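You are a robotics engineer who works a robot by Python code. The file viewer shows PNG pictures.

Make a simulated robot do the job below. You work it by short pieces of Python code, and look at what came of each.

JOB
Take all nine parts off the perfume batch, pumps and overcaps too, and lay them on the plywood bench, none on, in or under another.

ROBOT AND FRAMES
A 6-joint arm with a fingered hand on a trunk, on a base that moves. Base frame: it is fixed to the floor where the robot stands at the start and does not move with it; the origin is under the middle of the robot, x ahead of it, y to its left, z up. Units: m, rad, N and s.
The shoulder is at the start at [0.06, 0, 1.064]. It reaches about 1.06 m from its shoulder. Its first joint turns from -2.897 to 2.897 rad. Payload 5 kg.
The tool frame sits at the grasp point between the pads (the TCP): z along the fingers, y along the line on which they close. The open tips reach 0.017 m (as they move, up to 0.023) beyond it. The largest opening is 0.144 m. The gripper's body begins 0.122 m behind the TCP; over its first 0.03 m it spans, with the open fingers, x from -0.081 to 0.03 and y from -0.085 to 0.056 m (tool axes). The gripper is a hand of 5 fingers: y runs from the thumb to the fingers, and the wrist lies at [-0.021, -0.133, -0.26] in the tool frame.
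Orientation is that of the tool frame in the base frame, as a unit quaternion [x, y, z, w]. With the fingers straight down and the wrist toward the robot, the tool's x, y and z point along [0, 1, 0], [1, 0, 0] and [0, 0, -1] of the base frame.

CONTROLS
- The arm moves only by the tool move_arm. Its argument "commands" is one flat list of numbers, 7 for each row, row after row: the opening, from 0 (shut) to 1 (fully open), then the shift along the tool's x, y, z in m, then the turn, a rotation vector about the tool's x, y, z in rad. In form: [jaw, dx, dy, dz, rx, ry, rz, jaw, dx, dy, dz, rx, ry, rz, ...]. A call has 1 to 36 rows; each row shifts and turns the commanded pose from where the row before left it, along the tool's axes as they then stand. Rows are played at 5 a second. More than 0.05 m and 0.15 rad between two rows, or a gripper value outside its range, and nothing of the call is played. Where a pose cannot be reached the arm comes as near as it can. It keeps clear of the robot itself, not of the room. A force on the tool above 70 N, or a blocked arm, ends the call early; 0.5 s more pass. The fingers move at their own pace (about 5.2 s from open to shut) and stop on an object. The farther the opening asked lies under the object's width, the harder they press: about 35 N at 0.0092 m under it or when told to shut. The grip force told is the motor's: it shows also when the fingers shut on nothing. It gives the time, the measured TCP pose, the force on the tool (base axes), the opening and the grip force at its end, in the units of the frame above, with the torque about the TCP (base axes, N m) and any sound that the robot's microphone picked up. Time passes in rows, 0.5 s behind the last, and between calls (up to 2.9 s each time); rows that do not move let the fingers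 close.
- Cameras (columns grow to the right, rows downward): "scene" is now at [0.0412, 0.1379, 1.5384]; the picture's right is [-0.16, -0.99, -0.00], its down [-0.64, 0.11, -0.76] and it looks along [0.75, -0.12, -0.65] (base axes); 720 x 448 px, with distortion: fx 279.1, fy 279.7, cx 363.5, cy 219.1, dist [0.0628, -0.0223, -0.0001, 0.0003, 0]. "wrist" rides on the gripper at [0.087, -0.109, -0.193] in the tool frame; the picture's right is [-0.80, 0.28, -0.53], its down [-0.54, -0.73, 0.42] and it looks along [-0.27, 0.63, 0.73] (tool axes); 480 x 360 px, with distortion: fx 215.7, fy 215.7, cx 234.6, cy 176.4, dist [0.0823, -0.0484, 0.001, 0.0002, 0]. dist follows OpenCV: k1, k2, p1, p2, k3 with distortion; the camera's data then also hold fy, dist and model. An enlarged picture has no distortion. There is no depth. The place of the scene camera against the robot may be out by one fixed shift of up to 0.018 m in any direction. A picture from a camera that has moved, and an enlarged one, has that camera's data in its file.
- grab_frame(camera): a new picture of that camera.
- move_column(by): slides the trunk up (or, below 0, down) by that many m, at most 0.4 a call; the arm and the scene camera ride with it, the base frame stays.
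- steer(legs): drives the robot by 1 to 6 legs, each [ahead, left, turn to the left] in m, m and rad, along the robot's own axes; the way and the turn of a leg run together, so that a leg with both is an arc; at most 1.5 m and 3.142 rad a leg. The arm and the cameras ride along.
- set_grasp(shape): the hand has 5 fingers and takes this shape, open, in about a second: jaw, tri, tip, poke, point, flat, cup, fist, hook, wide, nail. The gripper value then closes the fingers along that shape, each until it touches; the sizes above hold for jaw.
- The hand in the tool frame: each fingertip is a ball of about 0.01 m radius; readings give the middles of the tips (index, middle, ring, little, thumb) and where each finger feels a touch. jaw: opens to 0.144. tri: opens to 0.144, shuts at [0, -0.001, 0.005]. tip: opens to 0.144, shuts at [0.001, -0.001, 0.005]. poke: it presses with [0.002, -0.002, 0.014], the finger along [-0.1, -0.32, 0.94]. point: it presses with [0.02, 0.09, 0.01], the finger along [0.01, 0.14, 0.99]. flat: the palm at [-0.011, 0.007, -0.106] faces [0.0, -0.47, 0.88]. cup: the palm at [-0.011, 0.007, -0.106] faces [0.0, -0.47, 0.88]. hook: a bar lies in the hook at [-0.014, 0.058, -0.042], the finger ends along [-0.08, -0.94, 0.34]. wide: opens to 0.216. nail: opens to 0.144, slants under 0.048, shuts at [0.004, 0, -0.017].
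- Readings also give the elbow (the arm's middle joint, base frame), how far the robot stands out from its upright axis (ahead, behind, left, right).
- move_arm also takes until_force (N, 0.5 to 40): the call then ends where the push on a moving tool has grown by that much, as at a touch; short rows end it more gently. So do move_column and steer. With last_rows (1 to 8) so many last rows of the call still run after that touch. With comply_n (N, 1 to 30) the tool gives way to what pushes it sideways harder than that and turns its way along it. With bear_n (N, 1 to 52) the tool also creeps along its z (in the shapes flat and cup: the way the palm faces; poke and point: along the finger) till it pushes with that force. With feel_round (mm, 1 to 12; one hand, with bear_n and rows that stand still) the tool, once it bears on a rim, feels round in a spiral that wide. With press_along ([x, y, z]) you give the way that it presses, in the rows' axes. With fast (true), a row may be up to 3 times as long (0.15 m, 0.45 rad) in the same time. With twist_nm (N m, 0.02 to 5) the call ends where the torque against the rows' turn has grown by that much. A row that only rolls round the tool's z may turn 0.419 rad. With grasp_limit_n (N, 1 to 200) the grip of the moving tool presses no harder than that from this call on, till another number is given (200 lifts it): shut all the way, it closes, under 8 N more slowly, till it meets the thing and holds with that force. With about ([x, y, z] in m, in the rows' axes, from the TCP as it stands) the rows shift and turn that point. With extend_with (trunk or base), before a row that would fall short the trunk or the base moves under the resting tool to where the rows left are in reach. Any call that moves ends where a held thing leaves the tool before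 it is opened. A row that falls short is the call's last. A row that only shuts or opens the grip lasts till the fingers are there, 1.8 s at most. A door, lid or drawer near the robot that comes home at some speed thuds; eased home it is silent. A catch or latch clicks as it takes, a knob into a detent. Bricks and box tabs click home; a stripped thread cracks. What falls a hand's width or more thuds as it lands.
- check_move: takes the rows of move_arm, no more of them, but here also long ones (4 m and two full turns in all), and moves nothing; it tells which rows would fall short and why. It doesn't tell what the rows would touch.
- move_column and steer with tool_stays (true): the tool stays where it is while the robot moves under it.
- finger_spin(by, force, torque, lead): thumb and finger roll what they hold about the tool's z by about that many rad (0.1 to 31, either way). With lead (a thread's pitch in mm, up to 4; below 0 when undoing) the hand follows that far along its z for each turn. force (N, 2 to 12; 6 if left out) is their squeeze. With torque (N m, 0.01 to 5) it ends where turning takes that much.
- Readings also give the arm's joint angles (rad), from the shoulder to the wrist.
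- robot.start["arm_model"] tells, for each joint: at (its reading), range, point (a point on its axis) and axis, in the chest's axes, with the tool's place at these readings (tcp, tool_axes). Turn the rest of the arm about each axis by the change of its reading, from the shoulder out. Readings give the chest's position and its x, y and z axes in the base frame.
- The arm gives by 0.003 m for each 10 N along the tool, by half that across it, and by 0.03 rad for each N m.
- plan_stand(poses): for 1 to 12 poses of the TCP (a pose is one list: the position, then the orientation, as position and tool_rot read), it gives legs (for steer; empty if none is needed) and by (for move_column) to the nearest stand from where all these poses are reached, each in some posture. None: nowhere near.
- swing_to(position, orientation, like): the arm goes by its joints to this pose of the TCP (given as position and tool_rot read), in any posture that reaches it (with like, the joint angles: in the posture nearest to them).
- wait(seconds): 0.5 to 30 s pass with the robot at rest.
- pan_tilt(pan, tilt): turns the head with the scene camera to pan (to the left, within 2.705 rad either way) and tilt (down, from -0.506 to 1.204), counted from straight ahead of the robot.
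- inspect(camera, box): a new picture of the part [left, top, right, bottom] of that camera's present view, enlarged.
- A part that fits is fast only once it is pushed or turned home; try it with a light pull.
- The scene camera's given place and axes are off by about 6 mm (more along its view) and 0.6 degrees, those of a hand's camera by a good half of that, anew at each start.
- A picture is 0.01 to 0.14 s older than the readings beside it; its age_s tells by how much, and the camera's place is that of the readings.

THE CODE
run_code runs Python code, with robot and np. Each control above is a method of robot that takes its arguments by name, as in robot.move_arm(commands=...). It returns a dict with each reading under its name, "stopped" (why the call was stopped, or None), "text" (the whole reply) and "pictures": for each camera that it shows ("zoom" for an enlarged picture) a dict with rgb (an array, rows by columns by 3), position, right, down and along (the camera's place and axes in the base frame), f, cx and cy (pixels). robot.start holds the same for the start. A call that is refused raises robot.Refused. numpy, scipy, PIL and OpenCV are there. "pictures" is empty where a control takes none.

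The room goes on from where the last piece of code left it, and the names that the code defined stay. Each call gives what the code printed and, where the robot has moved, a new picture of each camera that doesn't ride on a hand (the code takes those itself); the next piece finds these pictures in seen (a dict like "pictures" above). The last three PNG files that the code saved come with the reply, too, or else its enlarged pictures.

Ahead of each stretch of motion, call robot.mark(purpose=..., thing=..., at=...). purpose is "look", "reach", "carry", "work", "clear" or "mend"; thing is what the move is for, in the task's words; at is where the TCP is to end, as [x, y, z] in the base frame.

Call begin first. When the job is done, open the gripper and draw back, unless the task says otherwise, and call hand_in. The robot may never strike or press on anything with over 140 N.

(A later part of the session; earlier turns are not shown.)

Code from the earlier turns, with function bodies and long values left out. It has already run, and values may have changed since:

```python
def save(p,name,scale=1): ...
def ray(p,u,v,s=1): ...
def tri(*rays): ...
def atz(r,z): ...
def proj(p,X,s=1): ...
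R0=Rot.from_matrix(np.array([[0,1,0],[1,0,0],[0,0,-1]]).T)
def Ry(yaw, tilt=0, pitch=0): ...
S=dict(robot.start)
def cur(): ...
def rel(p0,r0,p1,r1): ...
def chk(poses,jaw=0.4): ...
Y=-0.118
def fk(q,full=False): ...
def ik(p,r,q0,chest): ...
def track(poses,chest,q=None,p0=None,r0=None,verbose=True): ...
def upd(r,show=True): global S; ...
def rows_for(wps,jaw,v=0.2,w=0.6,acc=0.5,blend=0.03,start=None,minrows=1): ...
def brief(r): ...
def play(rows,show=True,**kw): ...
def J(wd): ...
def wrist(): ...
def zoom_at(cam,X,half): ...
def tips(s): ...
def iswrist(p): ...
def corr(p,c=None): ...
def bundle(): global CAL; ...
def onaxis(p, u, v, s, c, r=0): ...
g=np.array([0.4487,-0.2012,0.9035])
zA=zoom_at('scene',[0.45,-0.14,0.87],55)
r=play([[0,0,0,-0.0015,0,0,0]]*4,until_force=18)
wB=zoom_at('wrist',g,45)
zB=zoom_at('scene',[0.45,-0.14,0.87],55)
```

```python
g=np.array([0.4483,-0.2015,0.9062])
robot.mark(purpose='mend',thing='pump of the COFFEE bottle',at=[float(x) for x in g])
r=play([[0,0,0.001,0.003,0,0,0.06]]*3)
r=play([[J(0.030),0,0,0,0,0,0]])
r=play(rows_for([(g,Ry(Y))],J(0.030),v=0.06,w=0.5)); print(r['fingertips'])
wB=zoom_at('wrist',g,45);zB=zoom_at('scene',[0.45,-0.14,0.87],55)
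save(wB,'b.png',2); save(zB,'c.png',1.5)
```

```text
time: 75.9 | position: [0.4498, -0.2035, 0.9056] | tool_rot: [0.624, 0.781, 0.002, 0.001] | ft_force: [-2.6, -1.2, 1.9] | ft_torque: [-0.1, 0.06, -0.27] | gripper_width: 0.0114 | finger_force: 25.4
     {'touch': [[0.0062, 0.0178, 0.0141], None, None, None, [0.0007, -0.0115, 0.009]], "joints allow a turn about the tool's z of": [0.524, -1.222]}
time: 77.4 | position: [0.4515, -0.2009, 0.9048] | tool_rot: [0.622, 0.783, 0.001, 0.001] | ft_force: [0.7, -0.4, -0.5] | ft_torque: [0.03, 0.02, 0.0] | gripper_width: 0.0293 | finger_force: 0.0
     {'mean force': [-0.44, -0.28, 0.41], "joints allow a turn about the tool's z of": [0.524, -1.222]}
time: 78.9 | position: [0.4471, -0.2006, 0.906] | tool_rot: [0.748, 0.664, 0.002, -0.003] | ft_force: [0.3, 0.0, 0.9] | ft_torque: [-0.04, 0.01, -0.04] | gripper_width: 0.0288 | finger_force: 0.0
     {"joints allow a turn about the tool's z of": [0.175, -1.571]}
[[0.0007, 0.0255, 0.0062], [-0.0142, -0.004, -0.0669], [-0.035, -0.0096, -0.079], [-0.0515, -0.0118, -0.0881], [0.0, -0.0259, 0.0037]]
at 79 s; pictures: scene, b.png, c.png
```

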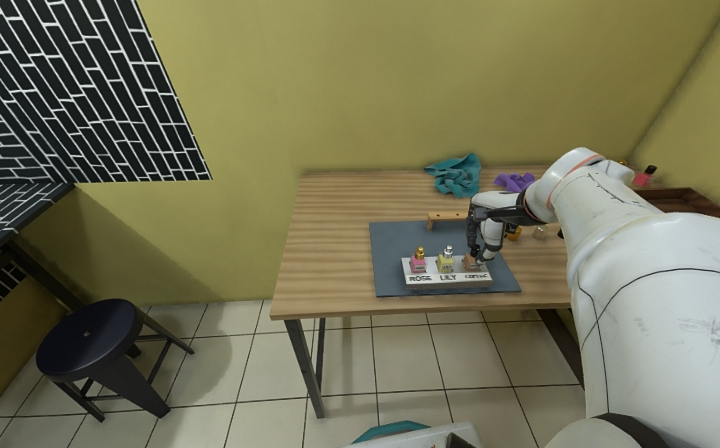

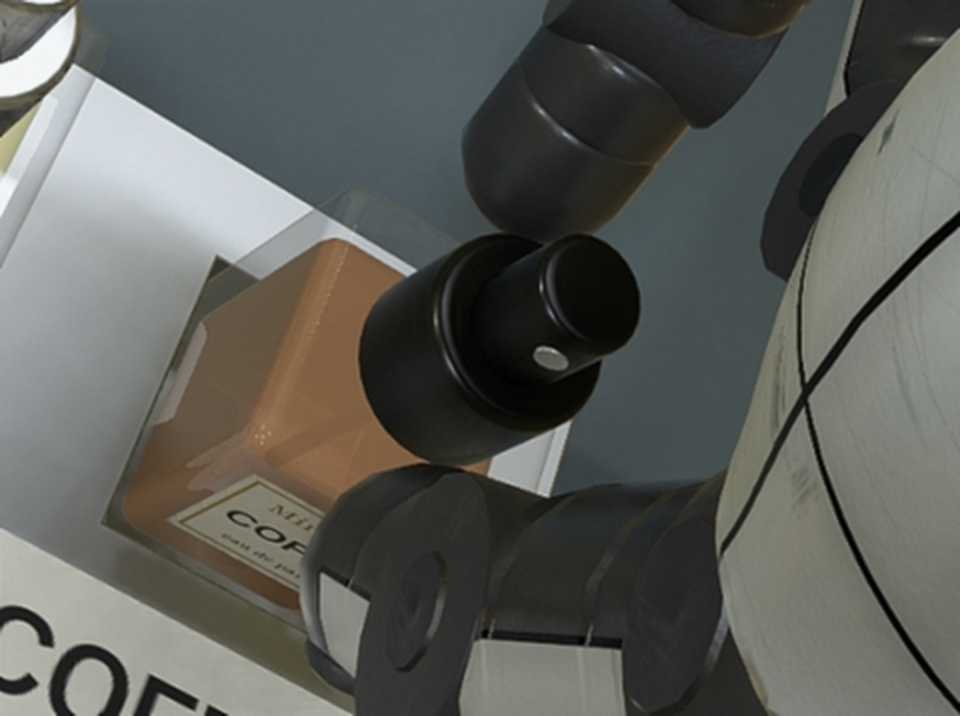

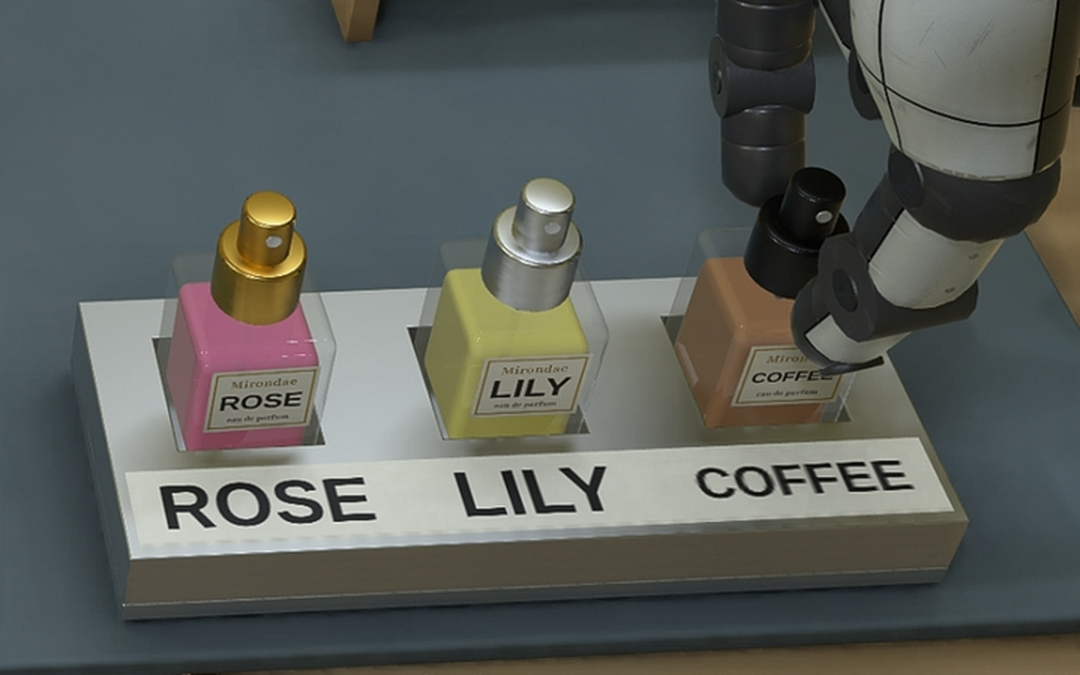

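```python
r=play([[0,0,0,0,0,0,0]],grasp_limit_n=25); print(r['fingertips'])
zA=zoom_at('scene',g,25)
robot.mark(purpose='work',thing='pump of the COFFEE bottle',at=[float(g[0]),float(g[1]),0.91])
r=play([[0,0,0,0,0,0,-0.05]]*7,twist_nm=0.4); print(r['fingertips'])
wB=zoom_at('wrist',g,45);zB=zoom_at('scene',g,25)
save(zA,'a.png',1.5);save(wB,'b.png',2); save(zB,'c.png',1.5)
```

```text
time: 80.2 | position: [0.4486, -0.2008, 0.9059] | tool_rot: [0.749, 0.663, 0.003, -0.001] | ft_force: [3.8, 2.6, 0.4] | ft_torque: [0.03, -0.22, 0.08] | gripper_width: 0.0142 | finger_force: 25.1
     {'mean force': [0.7, -0.49, 0.24], 'touch': [[-0.0013, 0.0154, 0.0142], None, None, None, [-0.0029, -0.0078, 0.0022]], "joints allow a turn about the tool's z of": [0.175, -1.571]}
[[0.0053, 0.017, 0.0063], [-0.0123, -0.0044, -0.0748], [-0.0344, -0.0102, -0.0865], [-0.0511, -0.0104, -0.0942], [-0.0033, -0.016, 0.0033]]
time: 82.1 | position: [0.4486, -0.2031, 0.9057] | tool_rot: [0.624, 0.782, 0.003, 0.005] | ft_force: [3.7, -2.2, 1.4] | ft_torque: [-0.14, -0.34, -0.44] | gripper_width: 0.0134 | finger_force: 25.3
     {'touch': [[0.0065, 0.0198, 0.0169], None, None, None, [0.002, -0.0088, 0.0029]], "joints allow a turn about the tool's z of": [0.524, -1.222]}
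[[0.0032, 0.0192, 0.0071], [-0.012, -0.0036, -0.083], [-0.0349, -0.0063, -0.0924], [-0.052, -0.0081, -0.1005], [0.0056, -0.0167, 0.0026]]
at 82 s; pictures: scene, a.png, b.png, c.png
```

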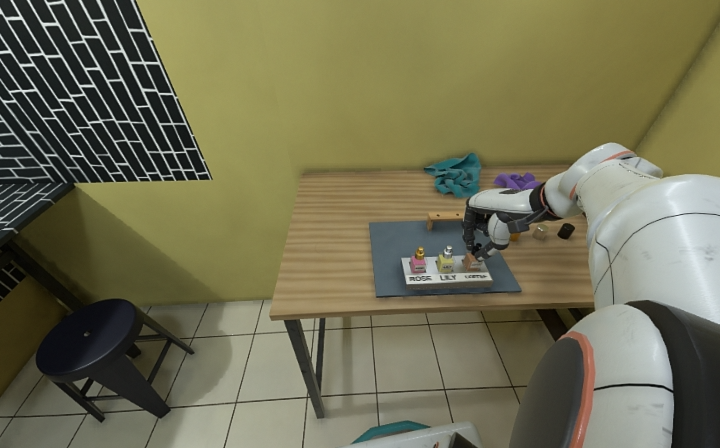

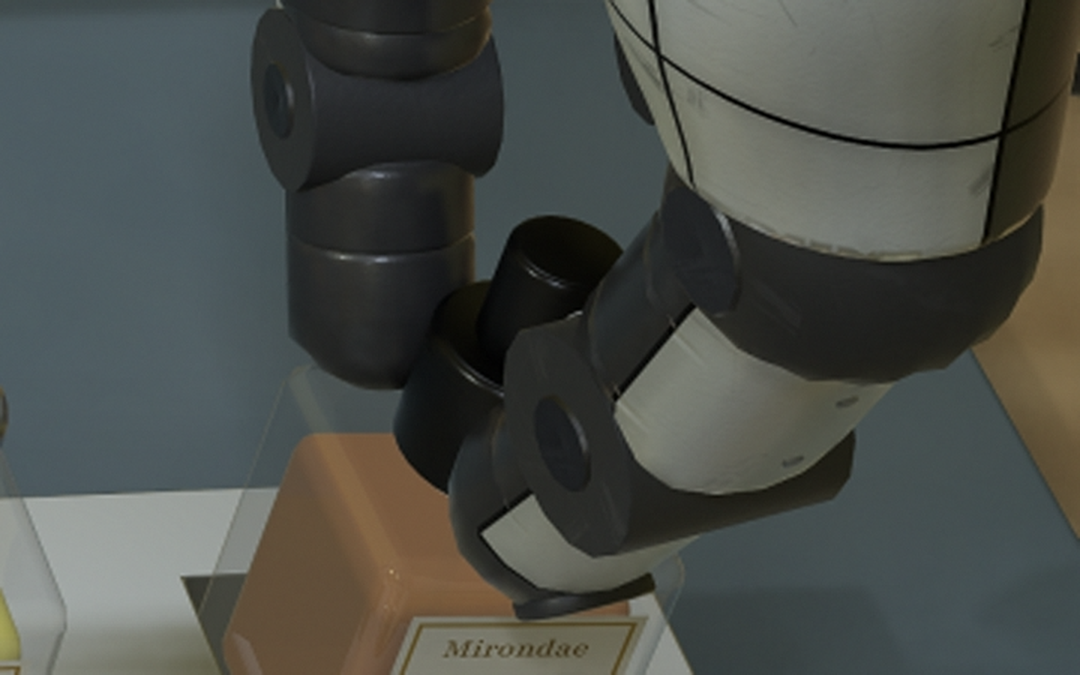

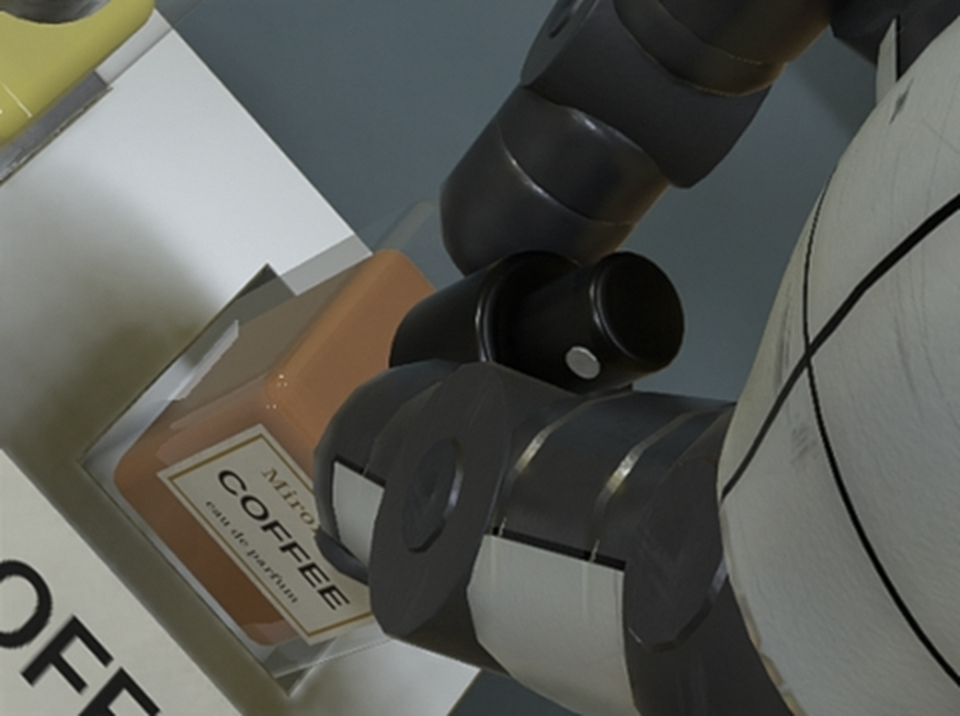

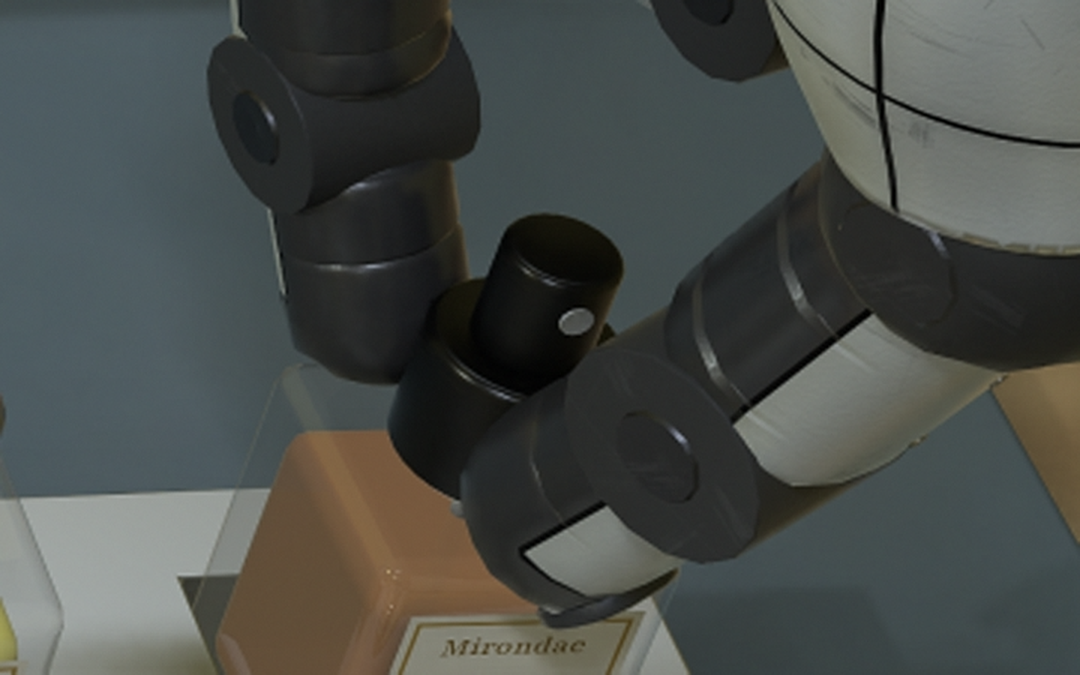

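```python
g=np.array([0.4483,-0.2018,0.9078])
robot.mark(purpose='mend',thing='pump of the COFFEE bottle',at=[float(x) for x in g])
r=play([[J(0.028),0,0,0,0,0,0]])
r=play(rows_for([(g,Ry(Y,0,-0.10))],J(0.028),v=0.06,w=0.5)); print(r['fingertips']); print(tips(S)[[0,4]])
wB=zoom_at('wrist',g,45);zB=zoom_at('scene',[0.45,-0.14,0.87],55)
save(wB,'b.png',2); save(zB,'c.png',1.5)
```

```text
time: 84.0 | position: [0.4486, -0.2044, 0.9055] | tool_rot: [0.629, 0.777, 0.004, 0.009] | ft_force: [1.4, -0.2, -0.3] | ft_torque: [-0.01, 0.0, 0.0] | gripper_width: 0.0298 | finger_force: 0.0
     {'mean force': [0.22, 0.61, -0.21], "joints allow a turn about the tool's z of": [0.698, -1.222]}
time: 85.3 | position: [0.4463, -0.1981, 0.9087] | tool_rot: [0.74, 0.671, 0.029, 0.027] | ft_force: [0.6, 0.5, 0.2] | ft_torque: [0.04, 0.03, -0.02] | gripper_width: 0.0302 | finger_force: 0.0
     {"joints allow a turn about the tool's z of": [0.175, -1.571]}
[[0.0013, 0.0242, 0.0046], [-0.0126, -0.0061, -0.0661], [-0.0345, -0.0099, -0.0791], [-0.0514, -0.012, -0.0886], [-0.0006, -0.0259, 0.0041]]
[[ 0.4708 -0.1992  0.906 ]
 [ 0.4209 -0.1962  0.9026]]
at 85 s; pictures: scene, b.png, c.png
```

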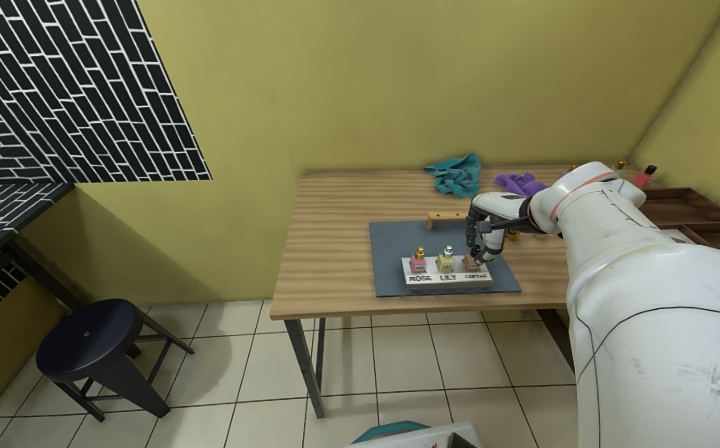

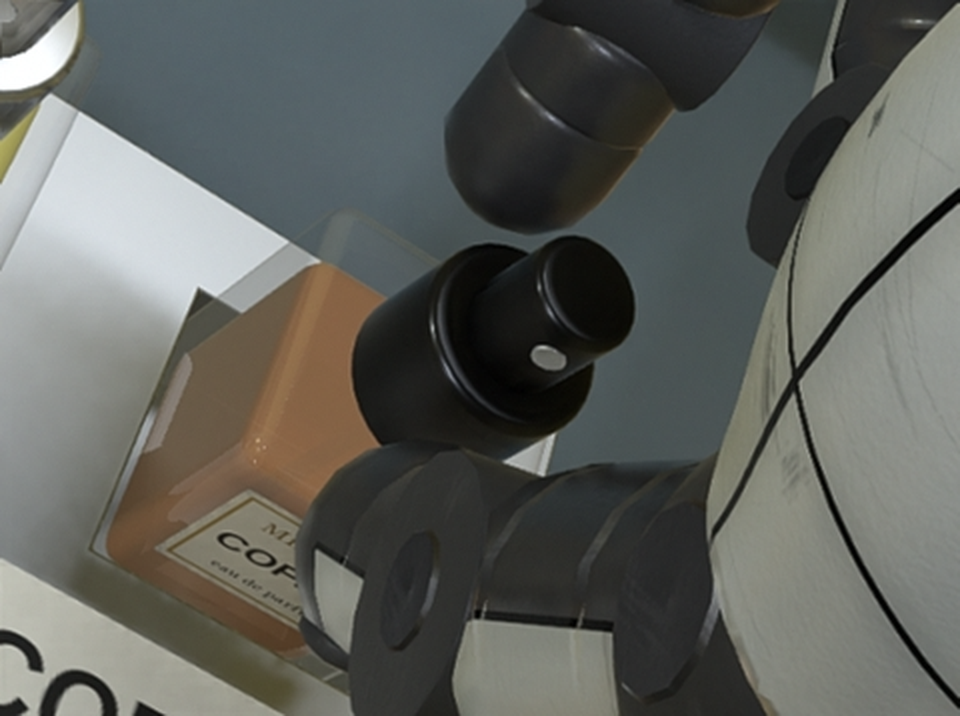

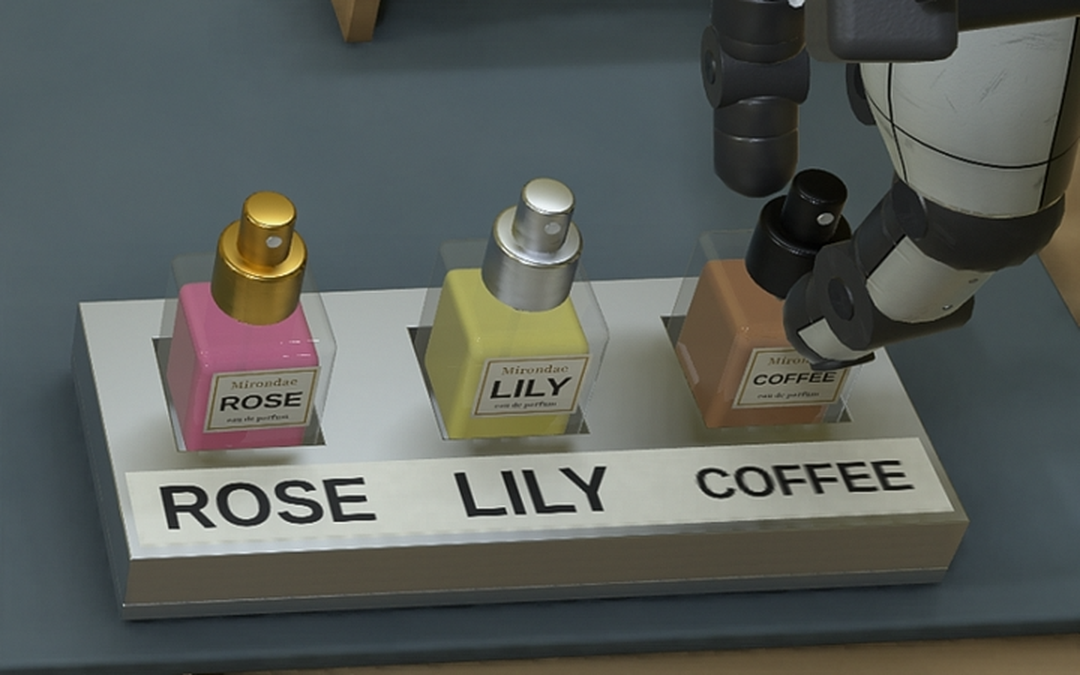

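```python
def brow(jaw,d=(0,0,0),yaw=0,r_=None):
    r_=cur()[1] if r_ is None else r_
    return [jaw]+list(r_.inv().apply(np.array(d,float)))+list(r_.inv().apply([0,0,yaw]))
r=play([brow(J(0.028),[0.001,-0.0022,-0.0008])]*2+[brow(0)],grasp_limit_n=20); print(r['fingertips']); print(tips(S)[[0,4]])
wB=zoom_at('wrist',g,45);zA=zoom_at('scene',g,25)
save(wB,'b.png',2); save(zA,'c.png',1.5)
```

```text
time: 88.3 | position: [0.449, -0.2037, 0.9066] | tool_rot: [0.74, 0.672, 0.028, 0.027] | ft_force: [-1.2, 0.4, -1.0] | ft_torque: [0.0, -0.01, 0.03] | gripper_width: 0.0192 | finger_force: 19.6
     {'touch': [[0.0008, 0.0092, 0.0042], None, None, None, [-0.0003, -0.0111, 0.0039]], "joints allow a turn about the tool's z of": [0.175, -1.571]}
[[0.0012, 0.016, 0.0049], [-0.0116, -0.005, -0.0762], [-0.0352, -0.0099, -0.0875], [-0.0511, -0.0106, -0.096], [-0.0009, -0.0188, 0.0027]]
[[ 0.4654 -0.2041  0.903 ]
 [ 0.4305 -0.2028  0.9024]]
at 88 s; pictures: scene, b.png, c.png
```

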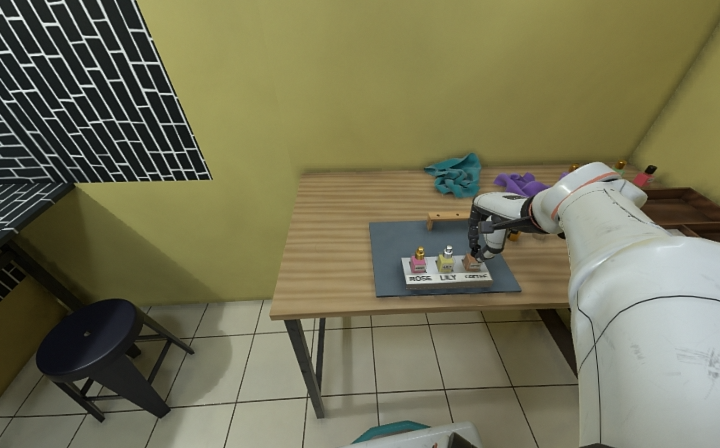

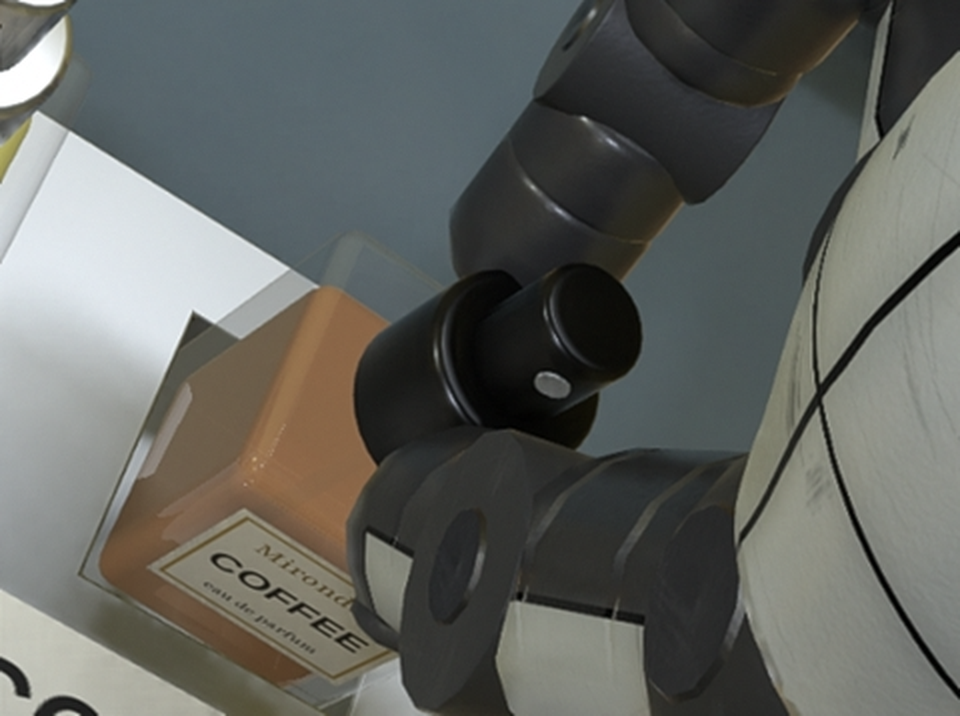

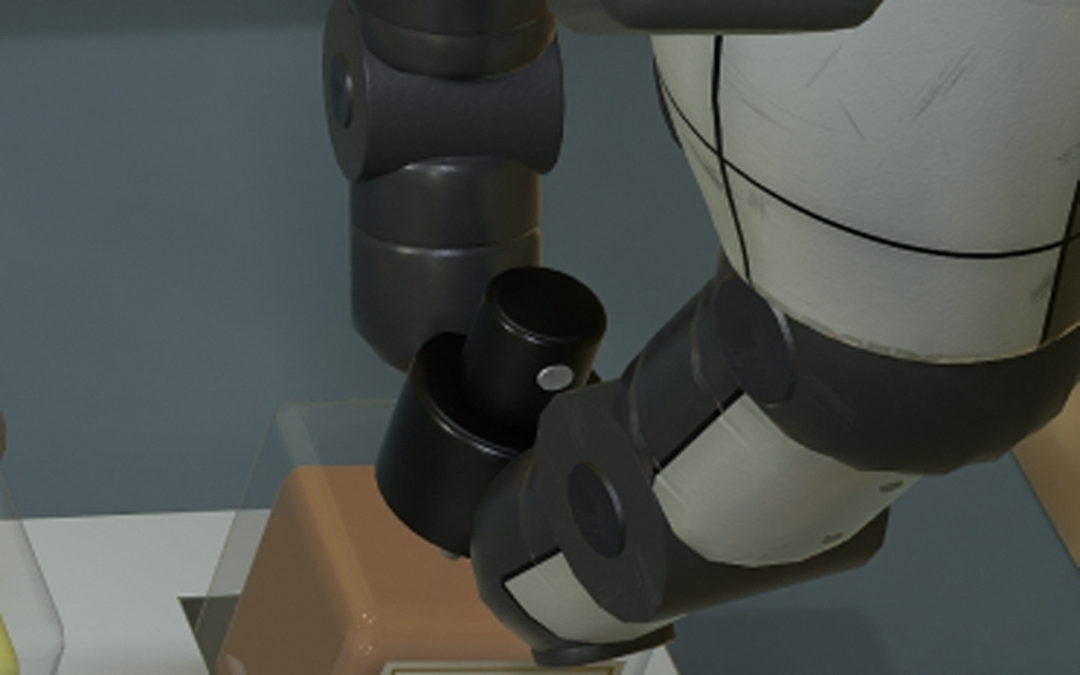

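```python
robot.mark(purpose='work',thing='pump of the COFFEE bottle',at=[float(g[0]),float(g[1]),0.912])
r=play([brow(0,yaw=0.05)]*7,twist_nm=0.4); print(r['fingertips'])
wB=zoom_at('wrist',g,45);zB=zoom_at('scene',g,25)
save(wB,'b.png',2); save(zB,'c.png',1.5)
```

```text
time: 90.1 | position: [0.4492, -0.2044, 0.9068] | tool_rot: [0.613, 0.789, 0.032, 0.021] | ft_force: [-0.2, -0.5, 0.3] | ft_torque: [0.03, 0.01, -0.13] | gripper_width: 0.0187 | finger_force: 20.1
     {'touch': [[0.0024, 0.01, 0.0053], None, None, None, [0.0025, -0.0115, 0.0046]], "joints allow a turn about the tool's z of": [0.524, -1.222]}
[[0.0019, 0.0176, 0.0048], [-0.0124, -0.0041, -0.0829], [-0.036, -0.0071, -0.0935], [-0.052, -0.0076, -0.1001], [0.0018, -0.0194, 0.003]]
at 90 s; pictures: scene, b.png, c.png
```

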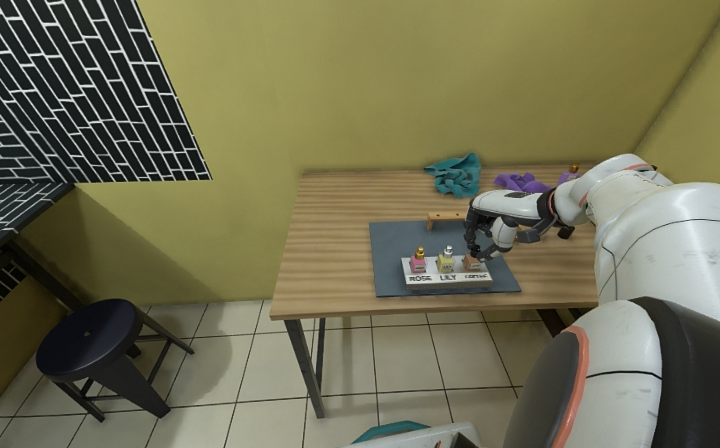

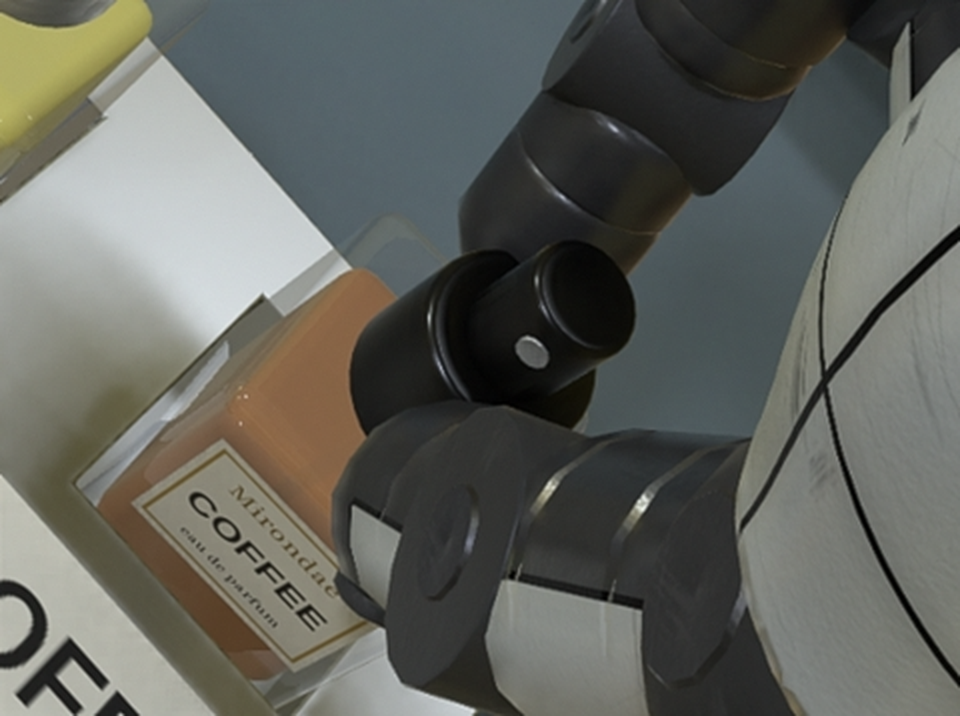

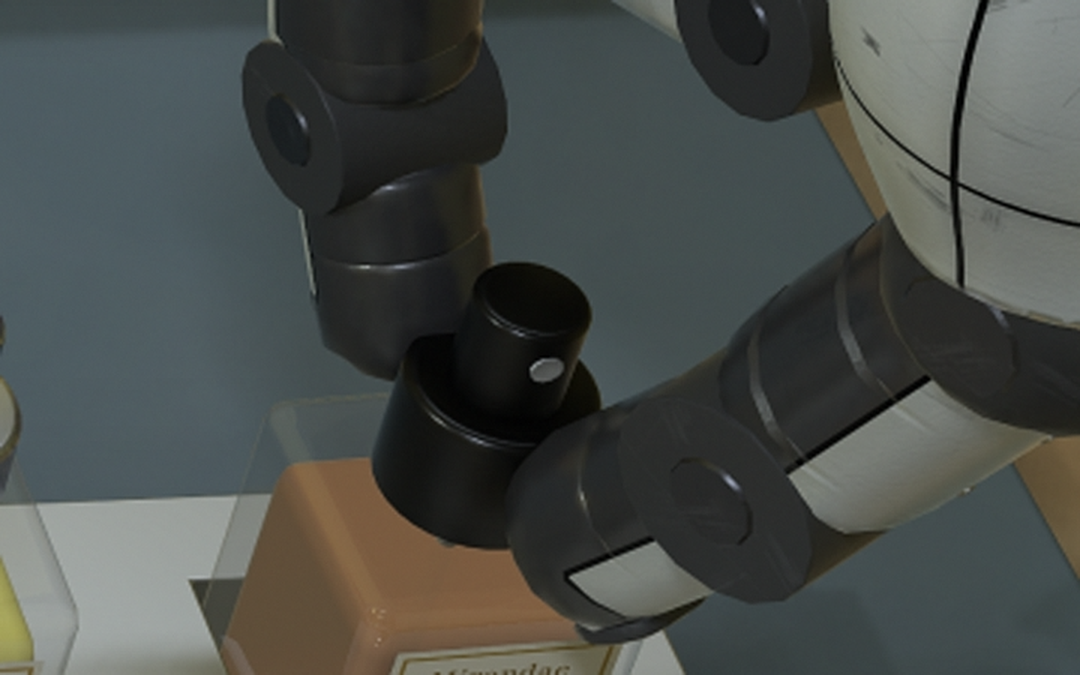

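```python
r=play([brow(0,[0,0,0.0007],yaw=0.05)]*6,twist_nm=0.3); print(r['fingertips'])
wB=zoom_at('wrist',g,45);zB=zoom_at('scene',g-[0,0,0.015],30)
save(wB,'b.png',2); save(zB,'c.png',1.5)
```

```text
time: 91.6 | position: [0.4503, -0.2053, 0.9117] | tool_rot: [0.488, 0.872, 0.036, 0.023] | ft_force: [9.3, -5.1, -2.3] | ft_torque: [-0.02, -0.02, -0.04] | gripper_width: 0.0132 | finger_force: 20.4
     {'touch': [[0.0052, 0.0045, 0.0032], None, None, None, [0.0014, 0.0005, 0.0014]], "joints allow a turn about the tool's z of": [0.873, -0.873]}
[[0.0018, 0.0084, 0.0031], [-0.0124, -0.0041, -0.0829], [-0.0359, -0.0064, -0.093], [-0.052, -0.0076, -0.1001], [-0.0042, -0.0055, -0.0017]]
at 92 s; pictures: scene, b.png, c.png
```

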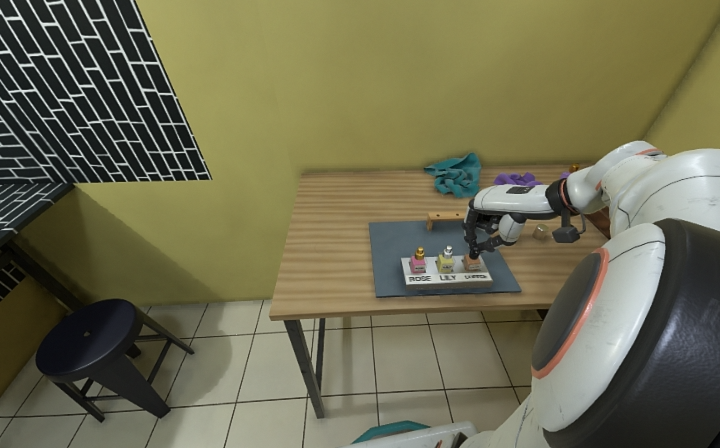

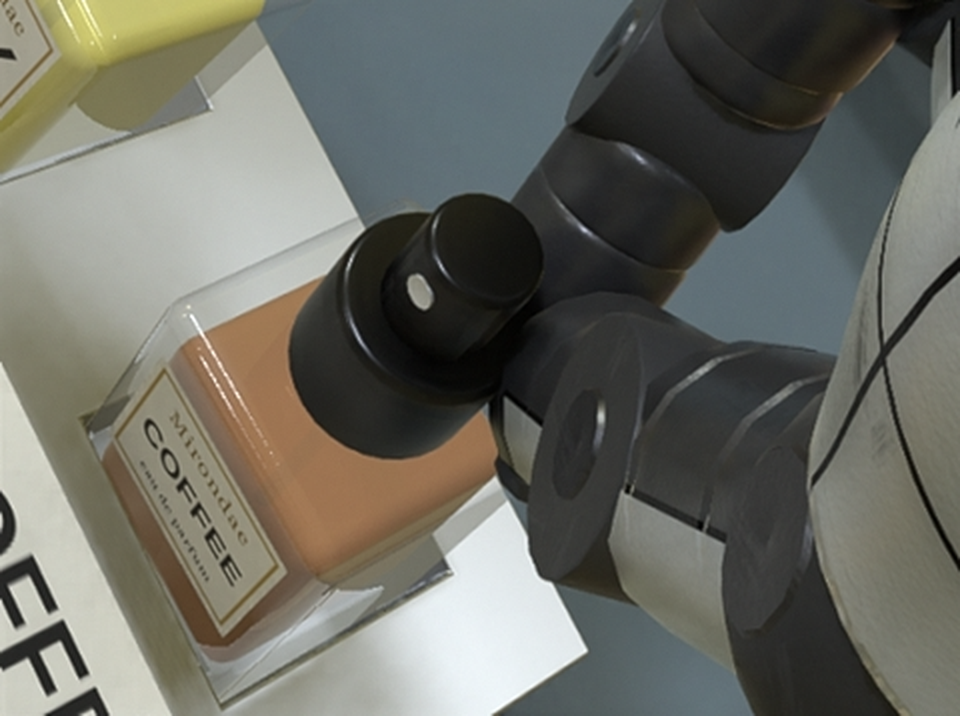

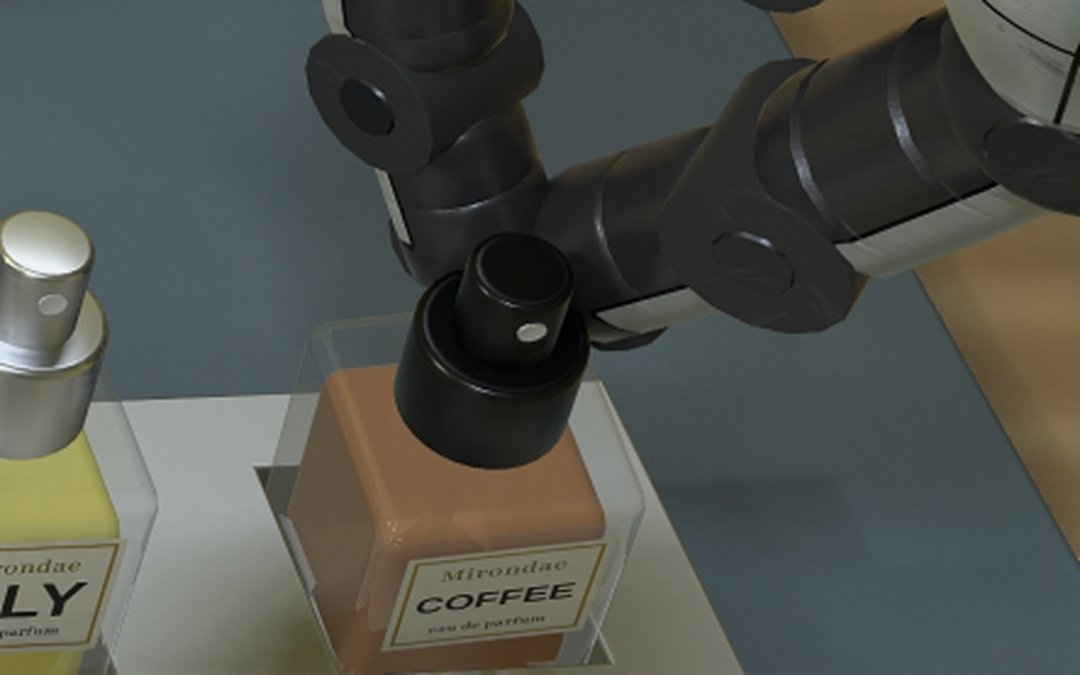

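```python
robot.mark(purpose='mend',thing='COFFEE bottle',at=list(S['position']))
r=play([[J(0.034),0,0,0,0,0,0]]); print(r['fingertips'])
wB=zoom_at('wrist',g,45);zB=zoom_at('scene',[0.45,-0.14,0.87],55)
save(wB,'b.png',2); save(zB,'c.png',1.5)
```

```text
time: 93.7 | position: [0.4508, -0.2053, 0.9117] | tool_rot: [0.487, 0.872, 0.035, 0.022] | ft_force: [-0.1, -0.4, -0.8] | ft_torque: [0.01, -0.02, -0.05] | gripper_width: 0.0341 | finger_force: 0.1
     {'mean force': [1.82, -0.74, 0.07], "joints allow a turn about the tool's z of": [0.873, -0.873]}
[[0.0009, 0.0302, 0.0071], [-0.0114, -0.005, -0.0669], [-0.0351, -0.0113, -0.0792], [-0.0514, -0.0108, -0.0879], [-0.0001, -0.0299, 0.0042]]
at 94 s; pictures: scene, b.png, c.png
```

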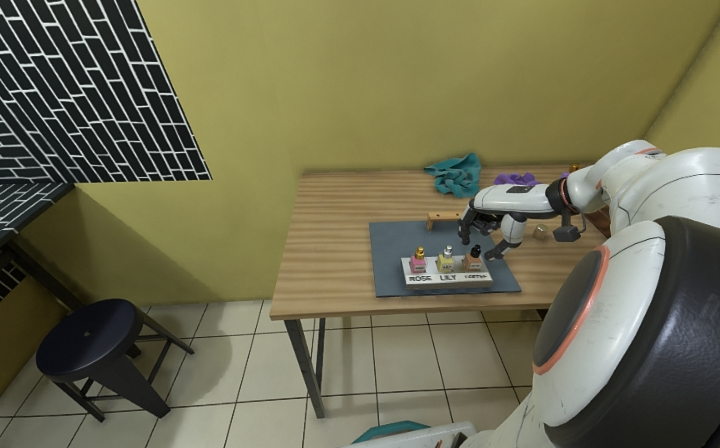

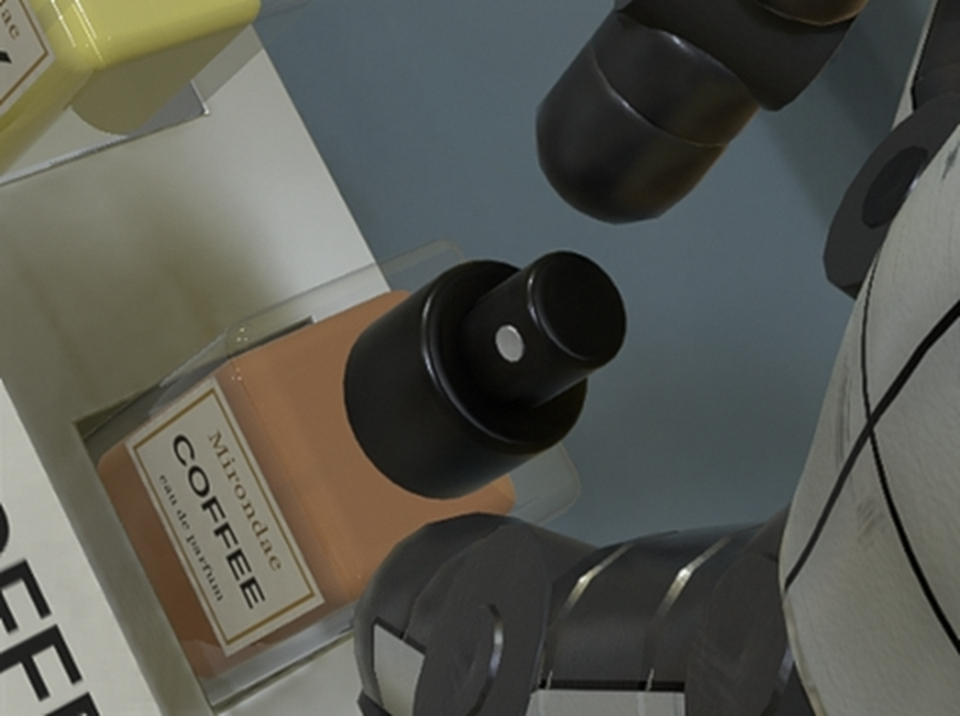

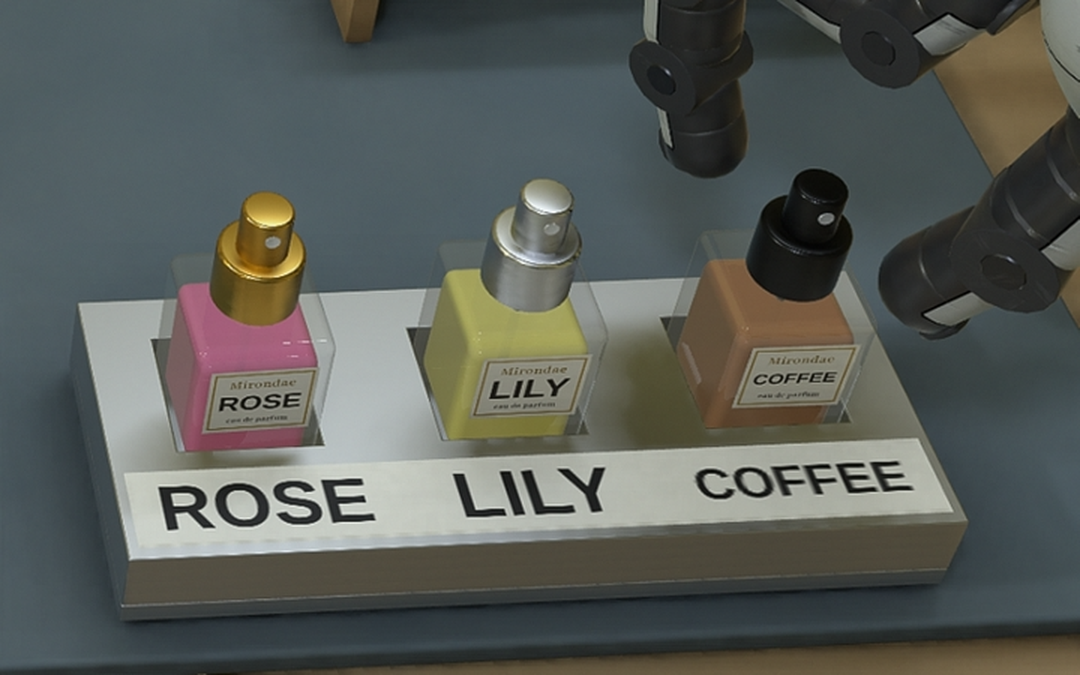

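```python
print(atz(ray(corr(wB),578,306,2),0.9178), atz(ray(corr(zB),821,188,1.5),0.9178))
print(tri(ray(corr(wB),578,306,2),ray(corr(zB),821,188,1.5)))
T=tips(S); print(T[[0,4]],T[[0,4]].mean(0))
print(proj(corr(wB),T[0],2),proj(corr(wB),T[4],2),proj(corr(zB),T[0],1.5),proj(corr(zB),T[4],1.5))
print((cur()[1]*R0.inv()).as_euler('ZYX'))
```

```text
[ 0.4457 -0.2018  0.9178] [ 0.4476 -0.2009  0.9178]
(array([ 0.4482, -0.2018,  0.916 ]), [0.0007080492019289226, 0.0007080492019288259])
[[ 0.4765 -0.1885  0.9071]
 [ 0.4258 -0.2209  0.905 ]] [ 0.4511 -0.2047  0.9061]
[628.057  120.9419] [485.0601 616.9919] [706.027  140.5537] [931.7454 283.1222]
[ 0.5523 -0.0826 -0.0043]
at 94 s; pictures: none, as the robot has not moved
```

```python
g=np.array([0.4482,-0.2020,0.9064])
robot.mark(purpose='mend',thing='pump of the COFFEE bottle',at=[float(x) for x in g])
d=g-cur()[0]
r=play([brow(J(0.028),d/2)]*2); T=tips(S); print(T[[0,4]],T[[0,4]].mean(0))
e=cur()[1].inv().apply(g-cur()[0]); print(e)
if np.abs(e).max()<0.0012:
    r=play([brow(0)],grasp_limit_n=30); print(r['fingertips']); print(tips(S)[[0,4]])
wB=zoom_at('wrist',g,45);zB=zoom_at('scene',g-[0,0,0.02],35)
save(wB,'b.png',2); save(zB,'c.png',1.5)
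```

```text
time: 94.6 | position: [0.4451, -0.201, 0.9061] | tool_rot: [0.488, 0.872, 0.035, 0.018] | ft_force: [0.3, 0.1, 0.5] | ft_torque: [-0.04, 0.0, -0.01] | gripper_width: 0.0292 | finger_force: 0.0
     {'touch': [None, None, None, None, [-0.0048, -0.0236, 0.0157]], "joints allow a turn about the tool's z of": [0.873, -0.873]}
[[ 0.4649 -0.1879  0.9032]
 [ 0.4267 -0.2122  0.9007]] [ 0.4458 -0.2     0.9019]
[-0.0025  0.0021 -0.0001]
at 95 s; pictures: scene, b.png, c.png
```

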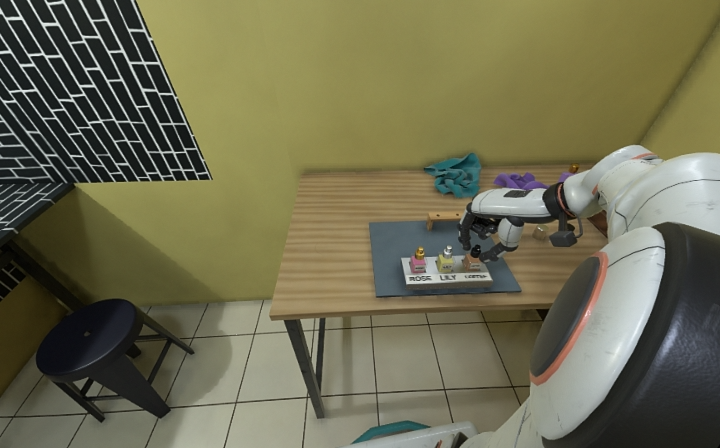

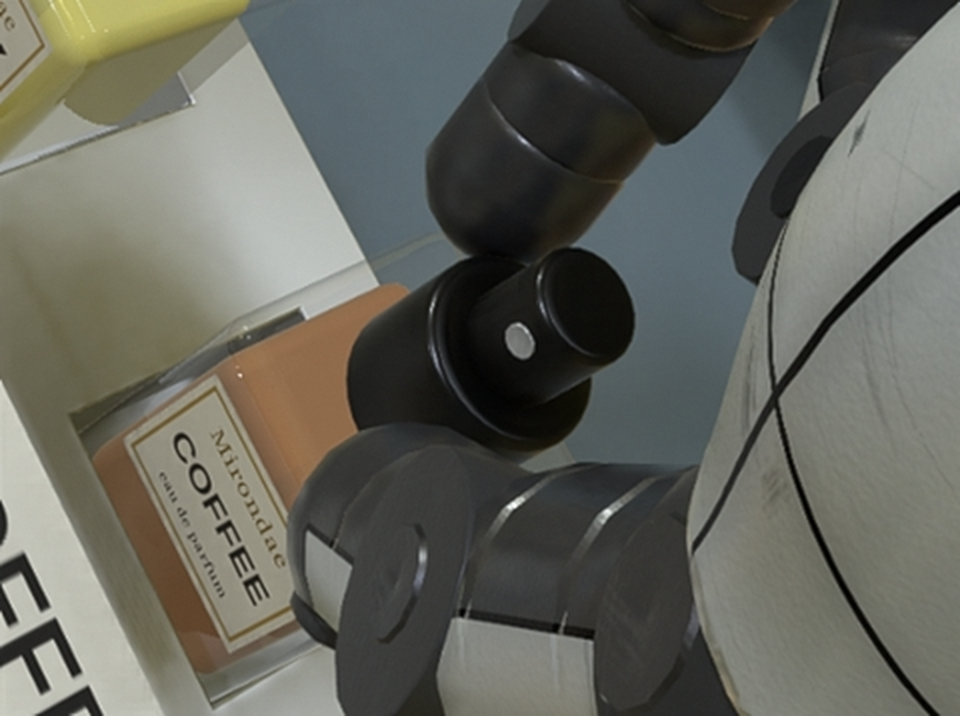

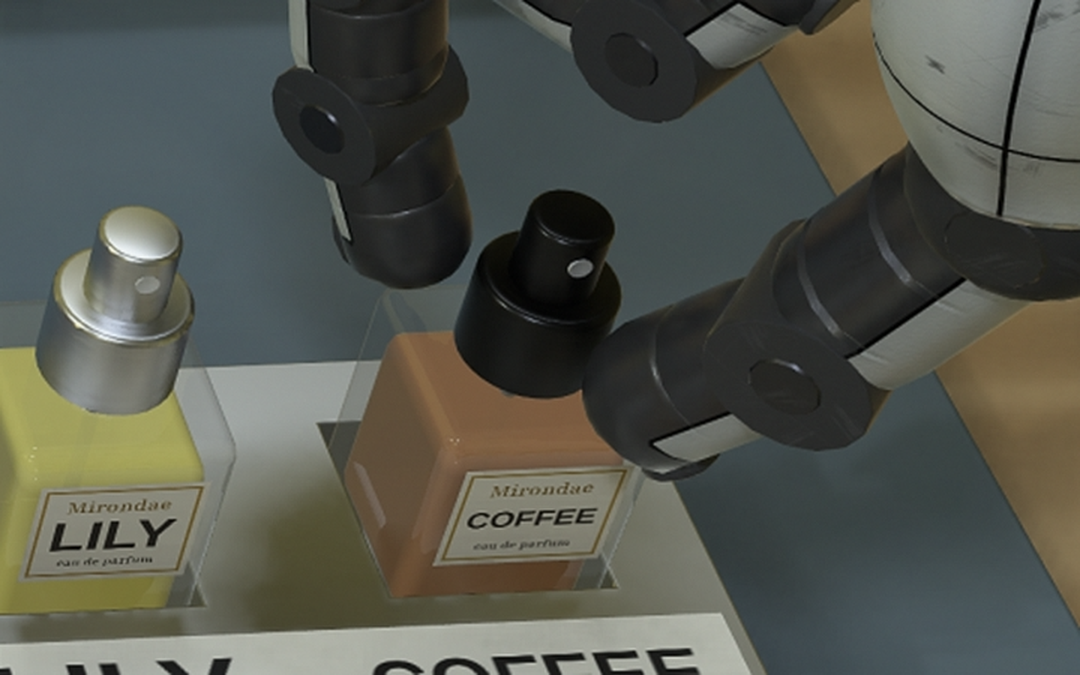

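```python
r=play([[J(0.028),-0.0018,0.0015,-0.0009,0.02,0,0]]); T=tips(S); print(T[[0,4]],T[[0,4]].mean(0))
g=np.array([0.4482,-0.2020,0.9070])
e=cur()[1].inv().apply(g-cur()[0]); print(e)
if abs(e[0])<0.0012 and abs(e[2])<0.001:
    r=play([brow(0)],grasp_limit_n=30); print(r['fingertips']); print(tips(S)[[0,4]])
wB=zoom_at('wrist',g,45);zB=zoom_at('scene',g-[0,0,0.02],35)
save(wB,'b.png',2); save(zB,'c.png',1.5)
```

```text
time: 95.3 | position: [0.4488, -0.2002, 0.9078] | tool_rot: [0.488, 0.873, 0.025, 0.013] | ft_force: [0.3, -0.2, -1.0] | ft_torque: [0.03, -0.02, -0.02] | gripper_width: 0.0274 | finger_force: 0.1
     {"joints allow a turn about the tool's z of": [0.873, -0.873]}
[[ 0.4728 -0.1857  0.9031]
 [ 0.4273 -0.2131  0.903 ]] [ 0.45   -0.1994  0.903 ]
[-0.0012 -0.0015  0.0007]
at 95 s; pictures: scene, b.png, c.png
```

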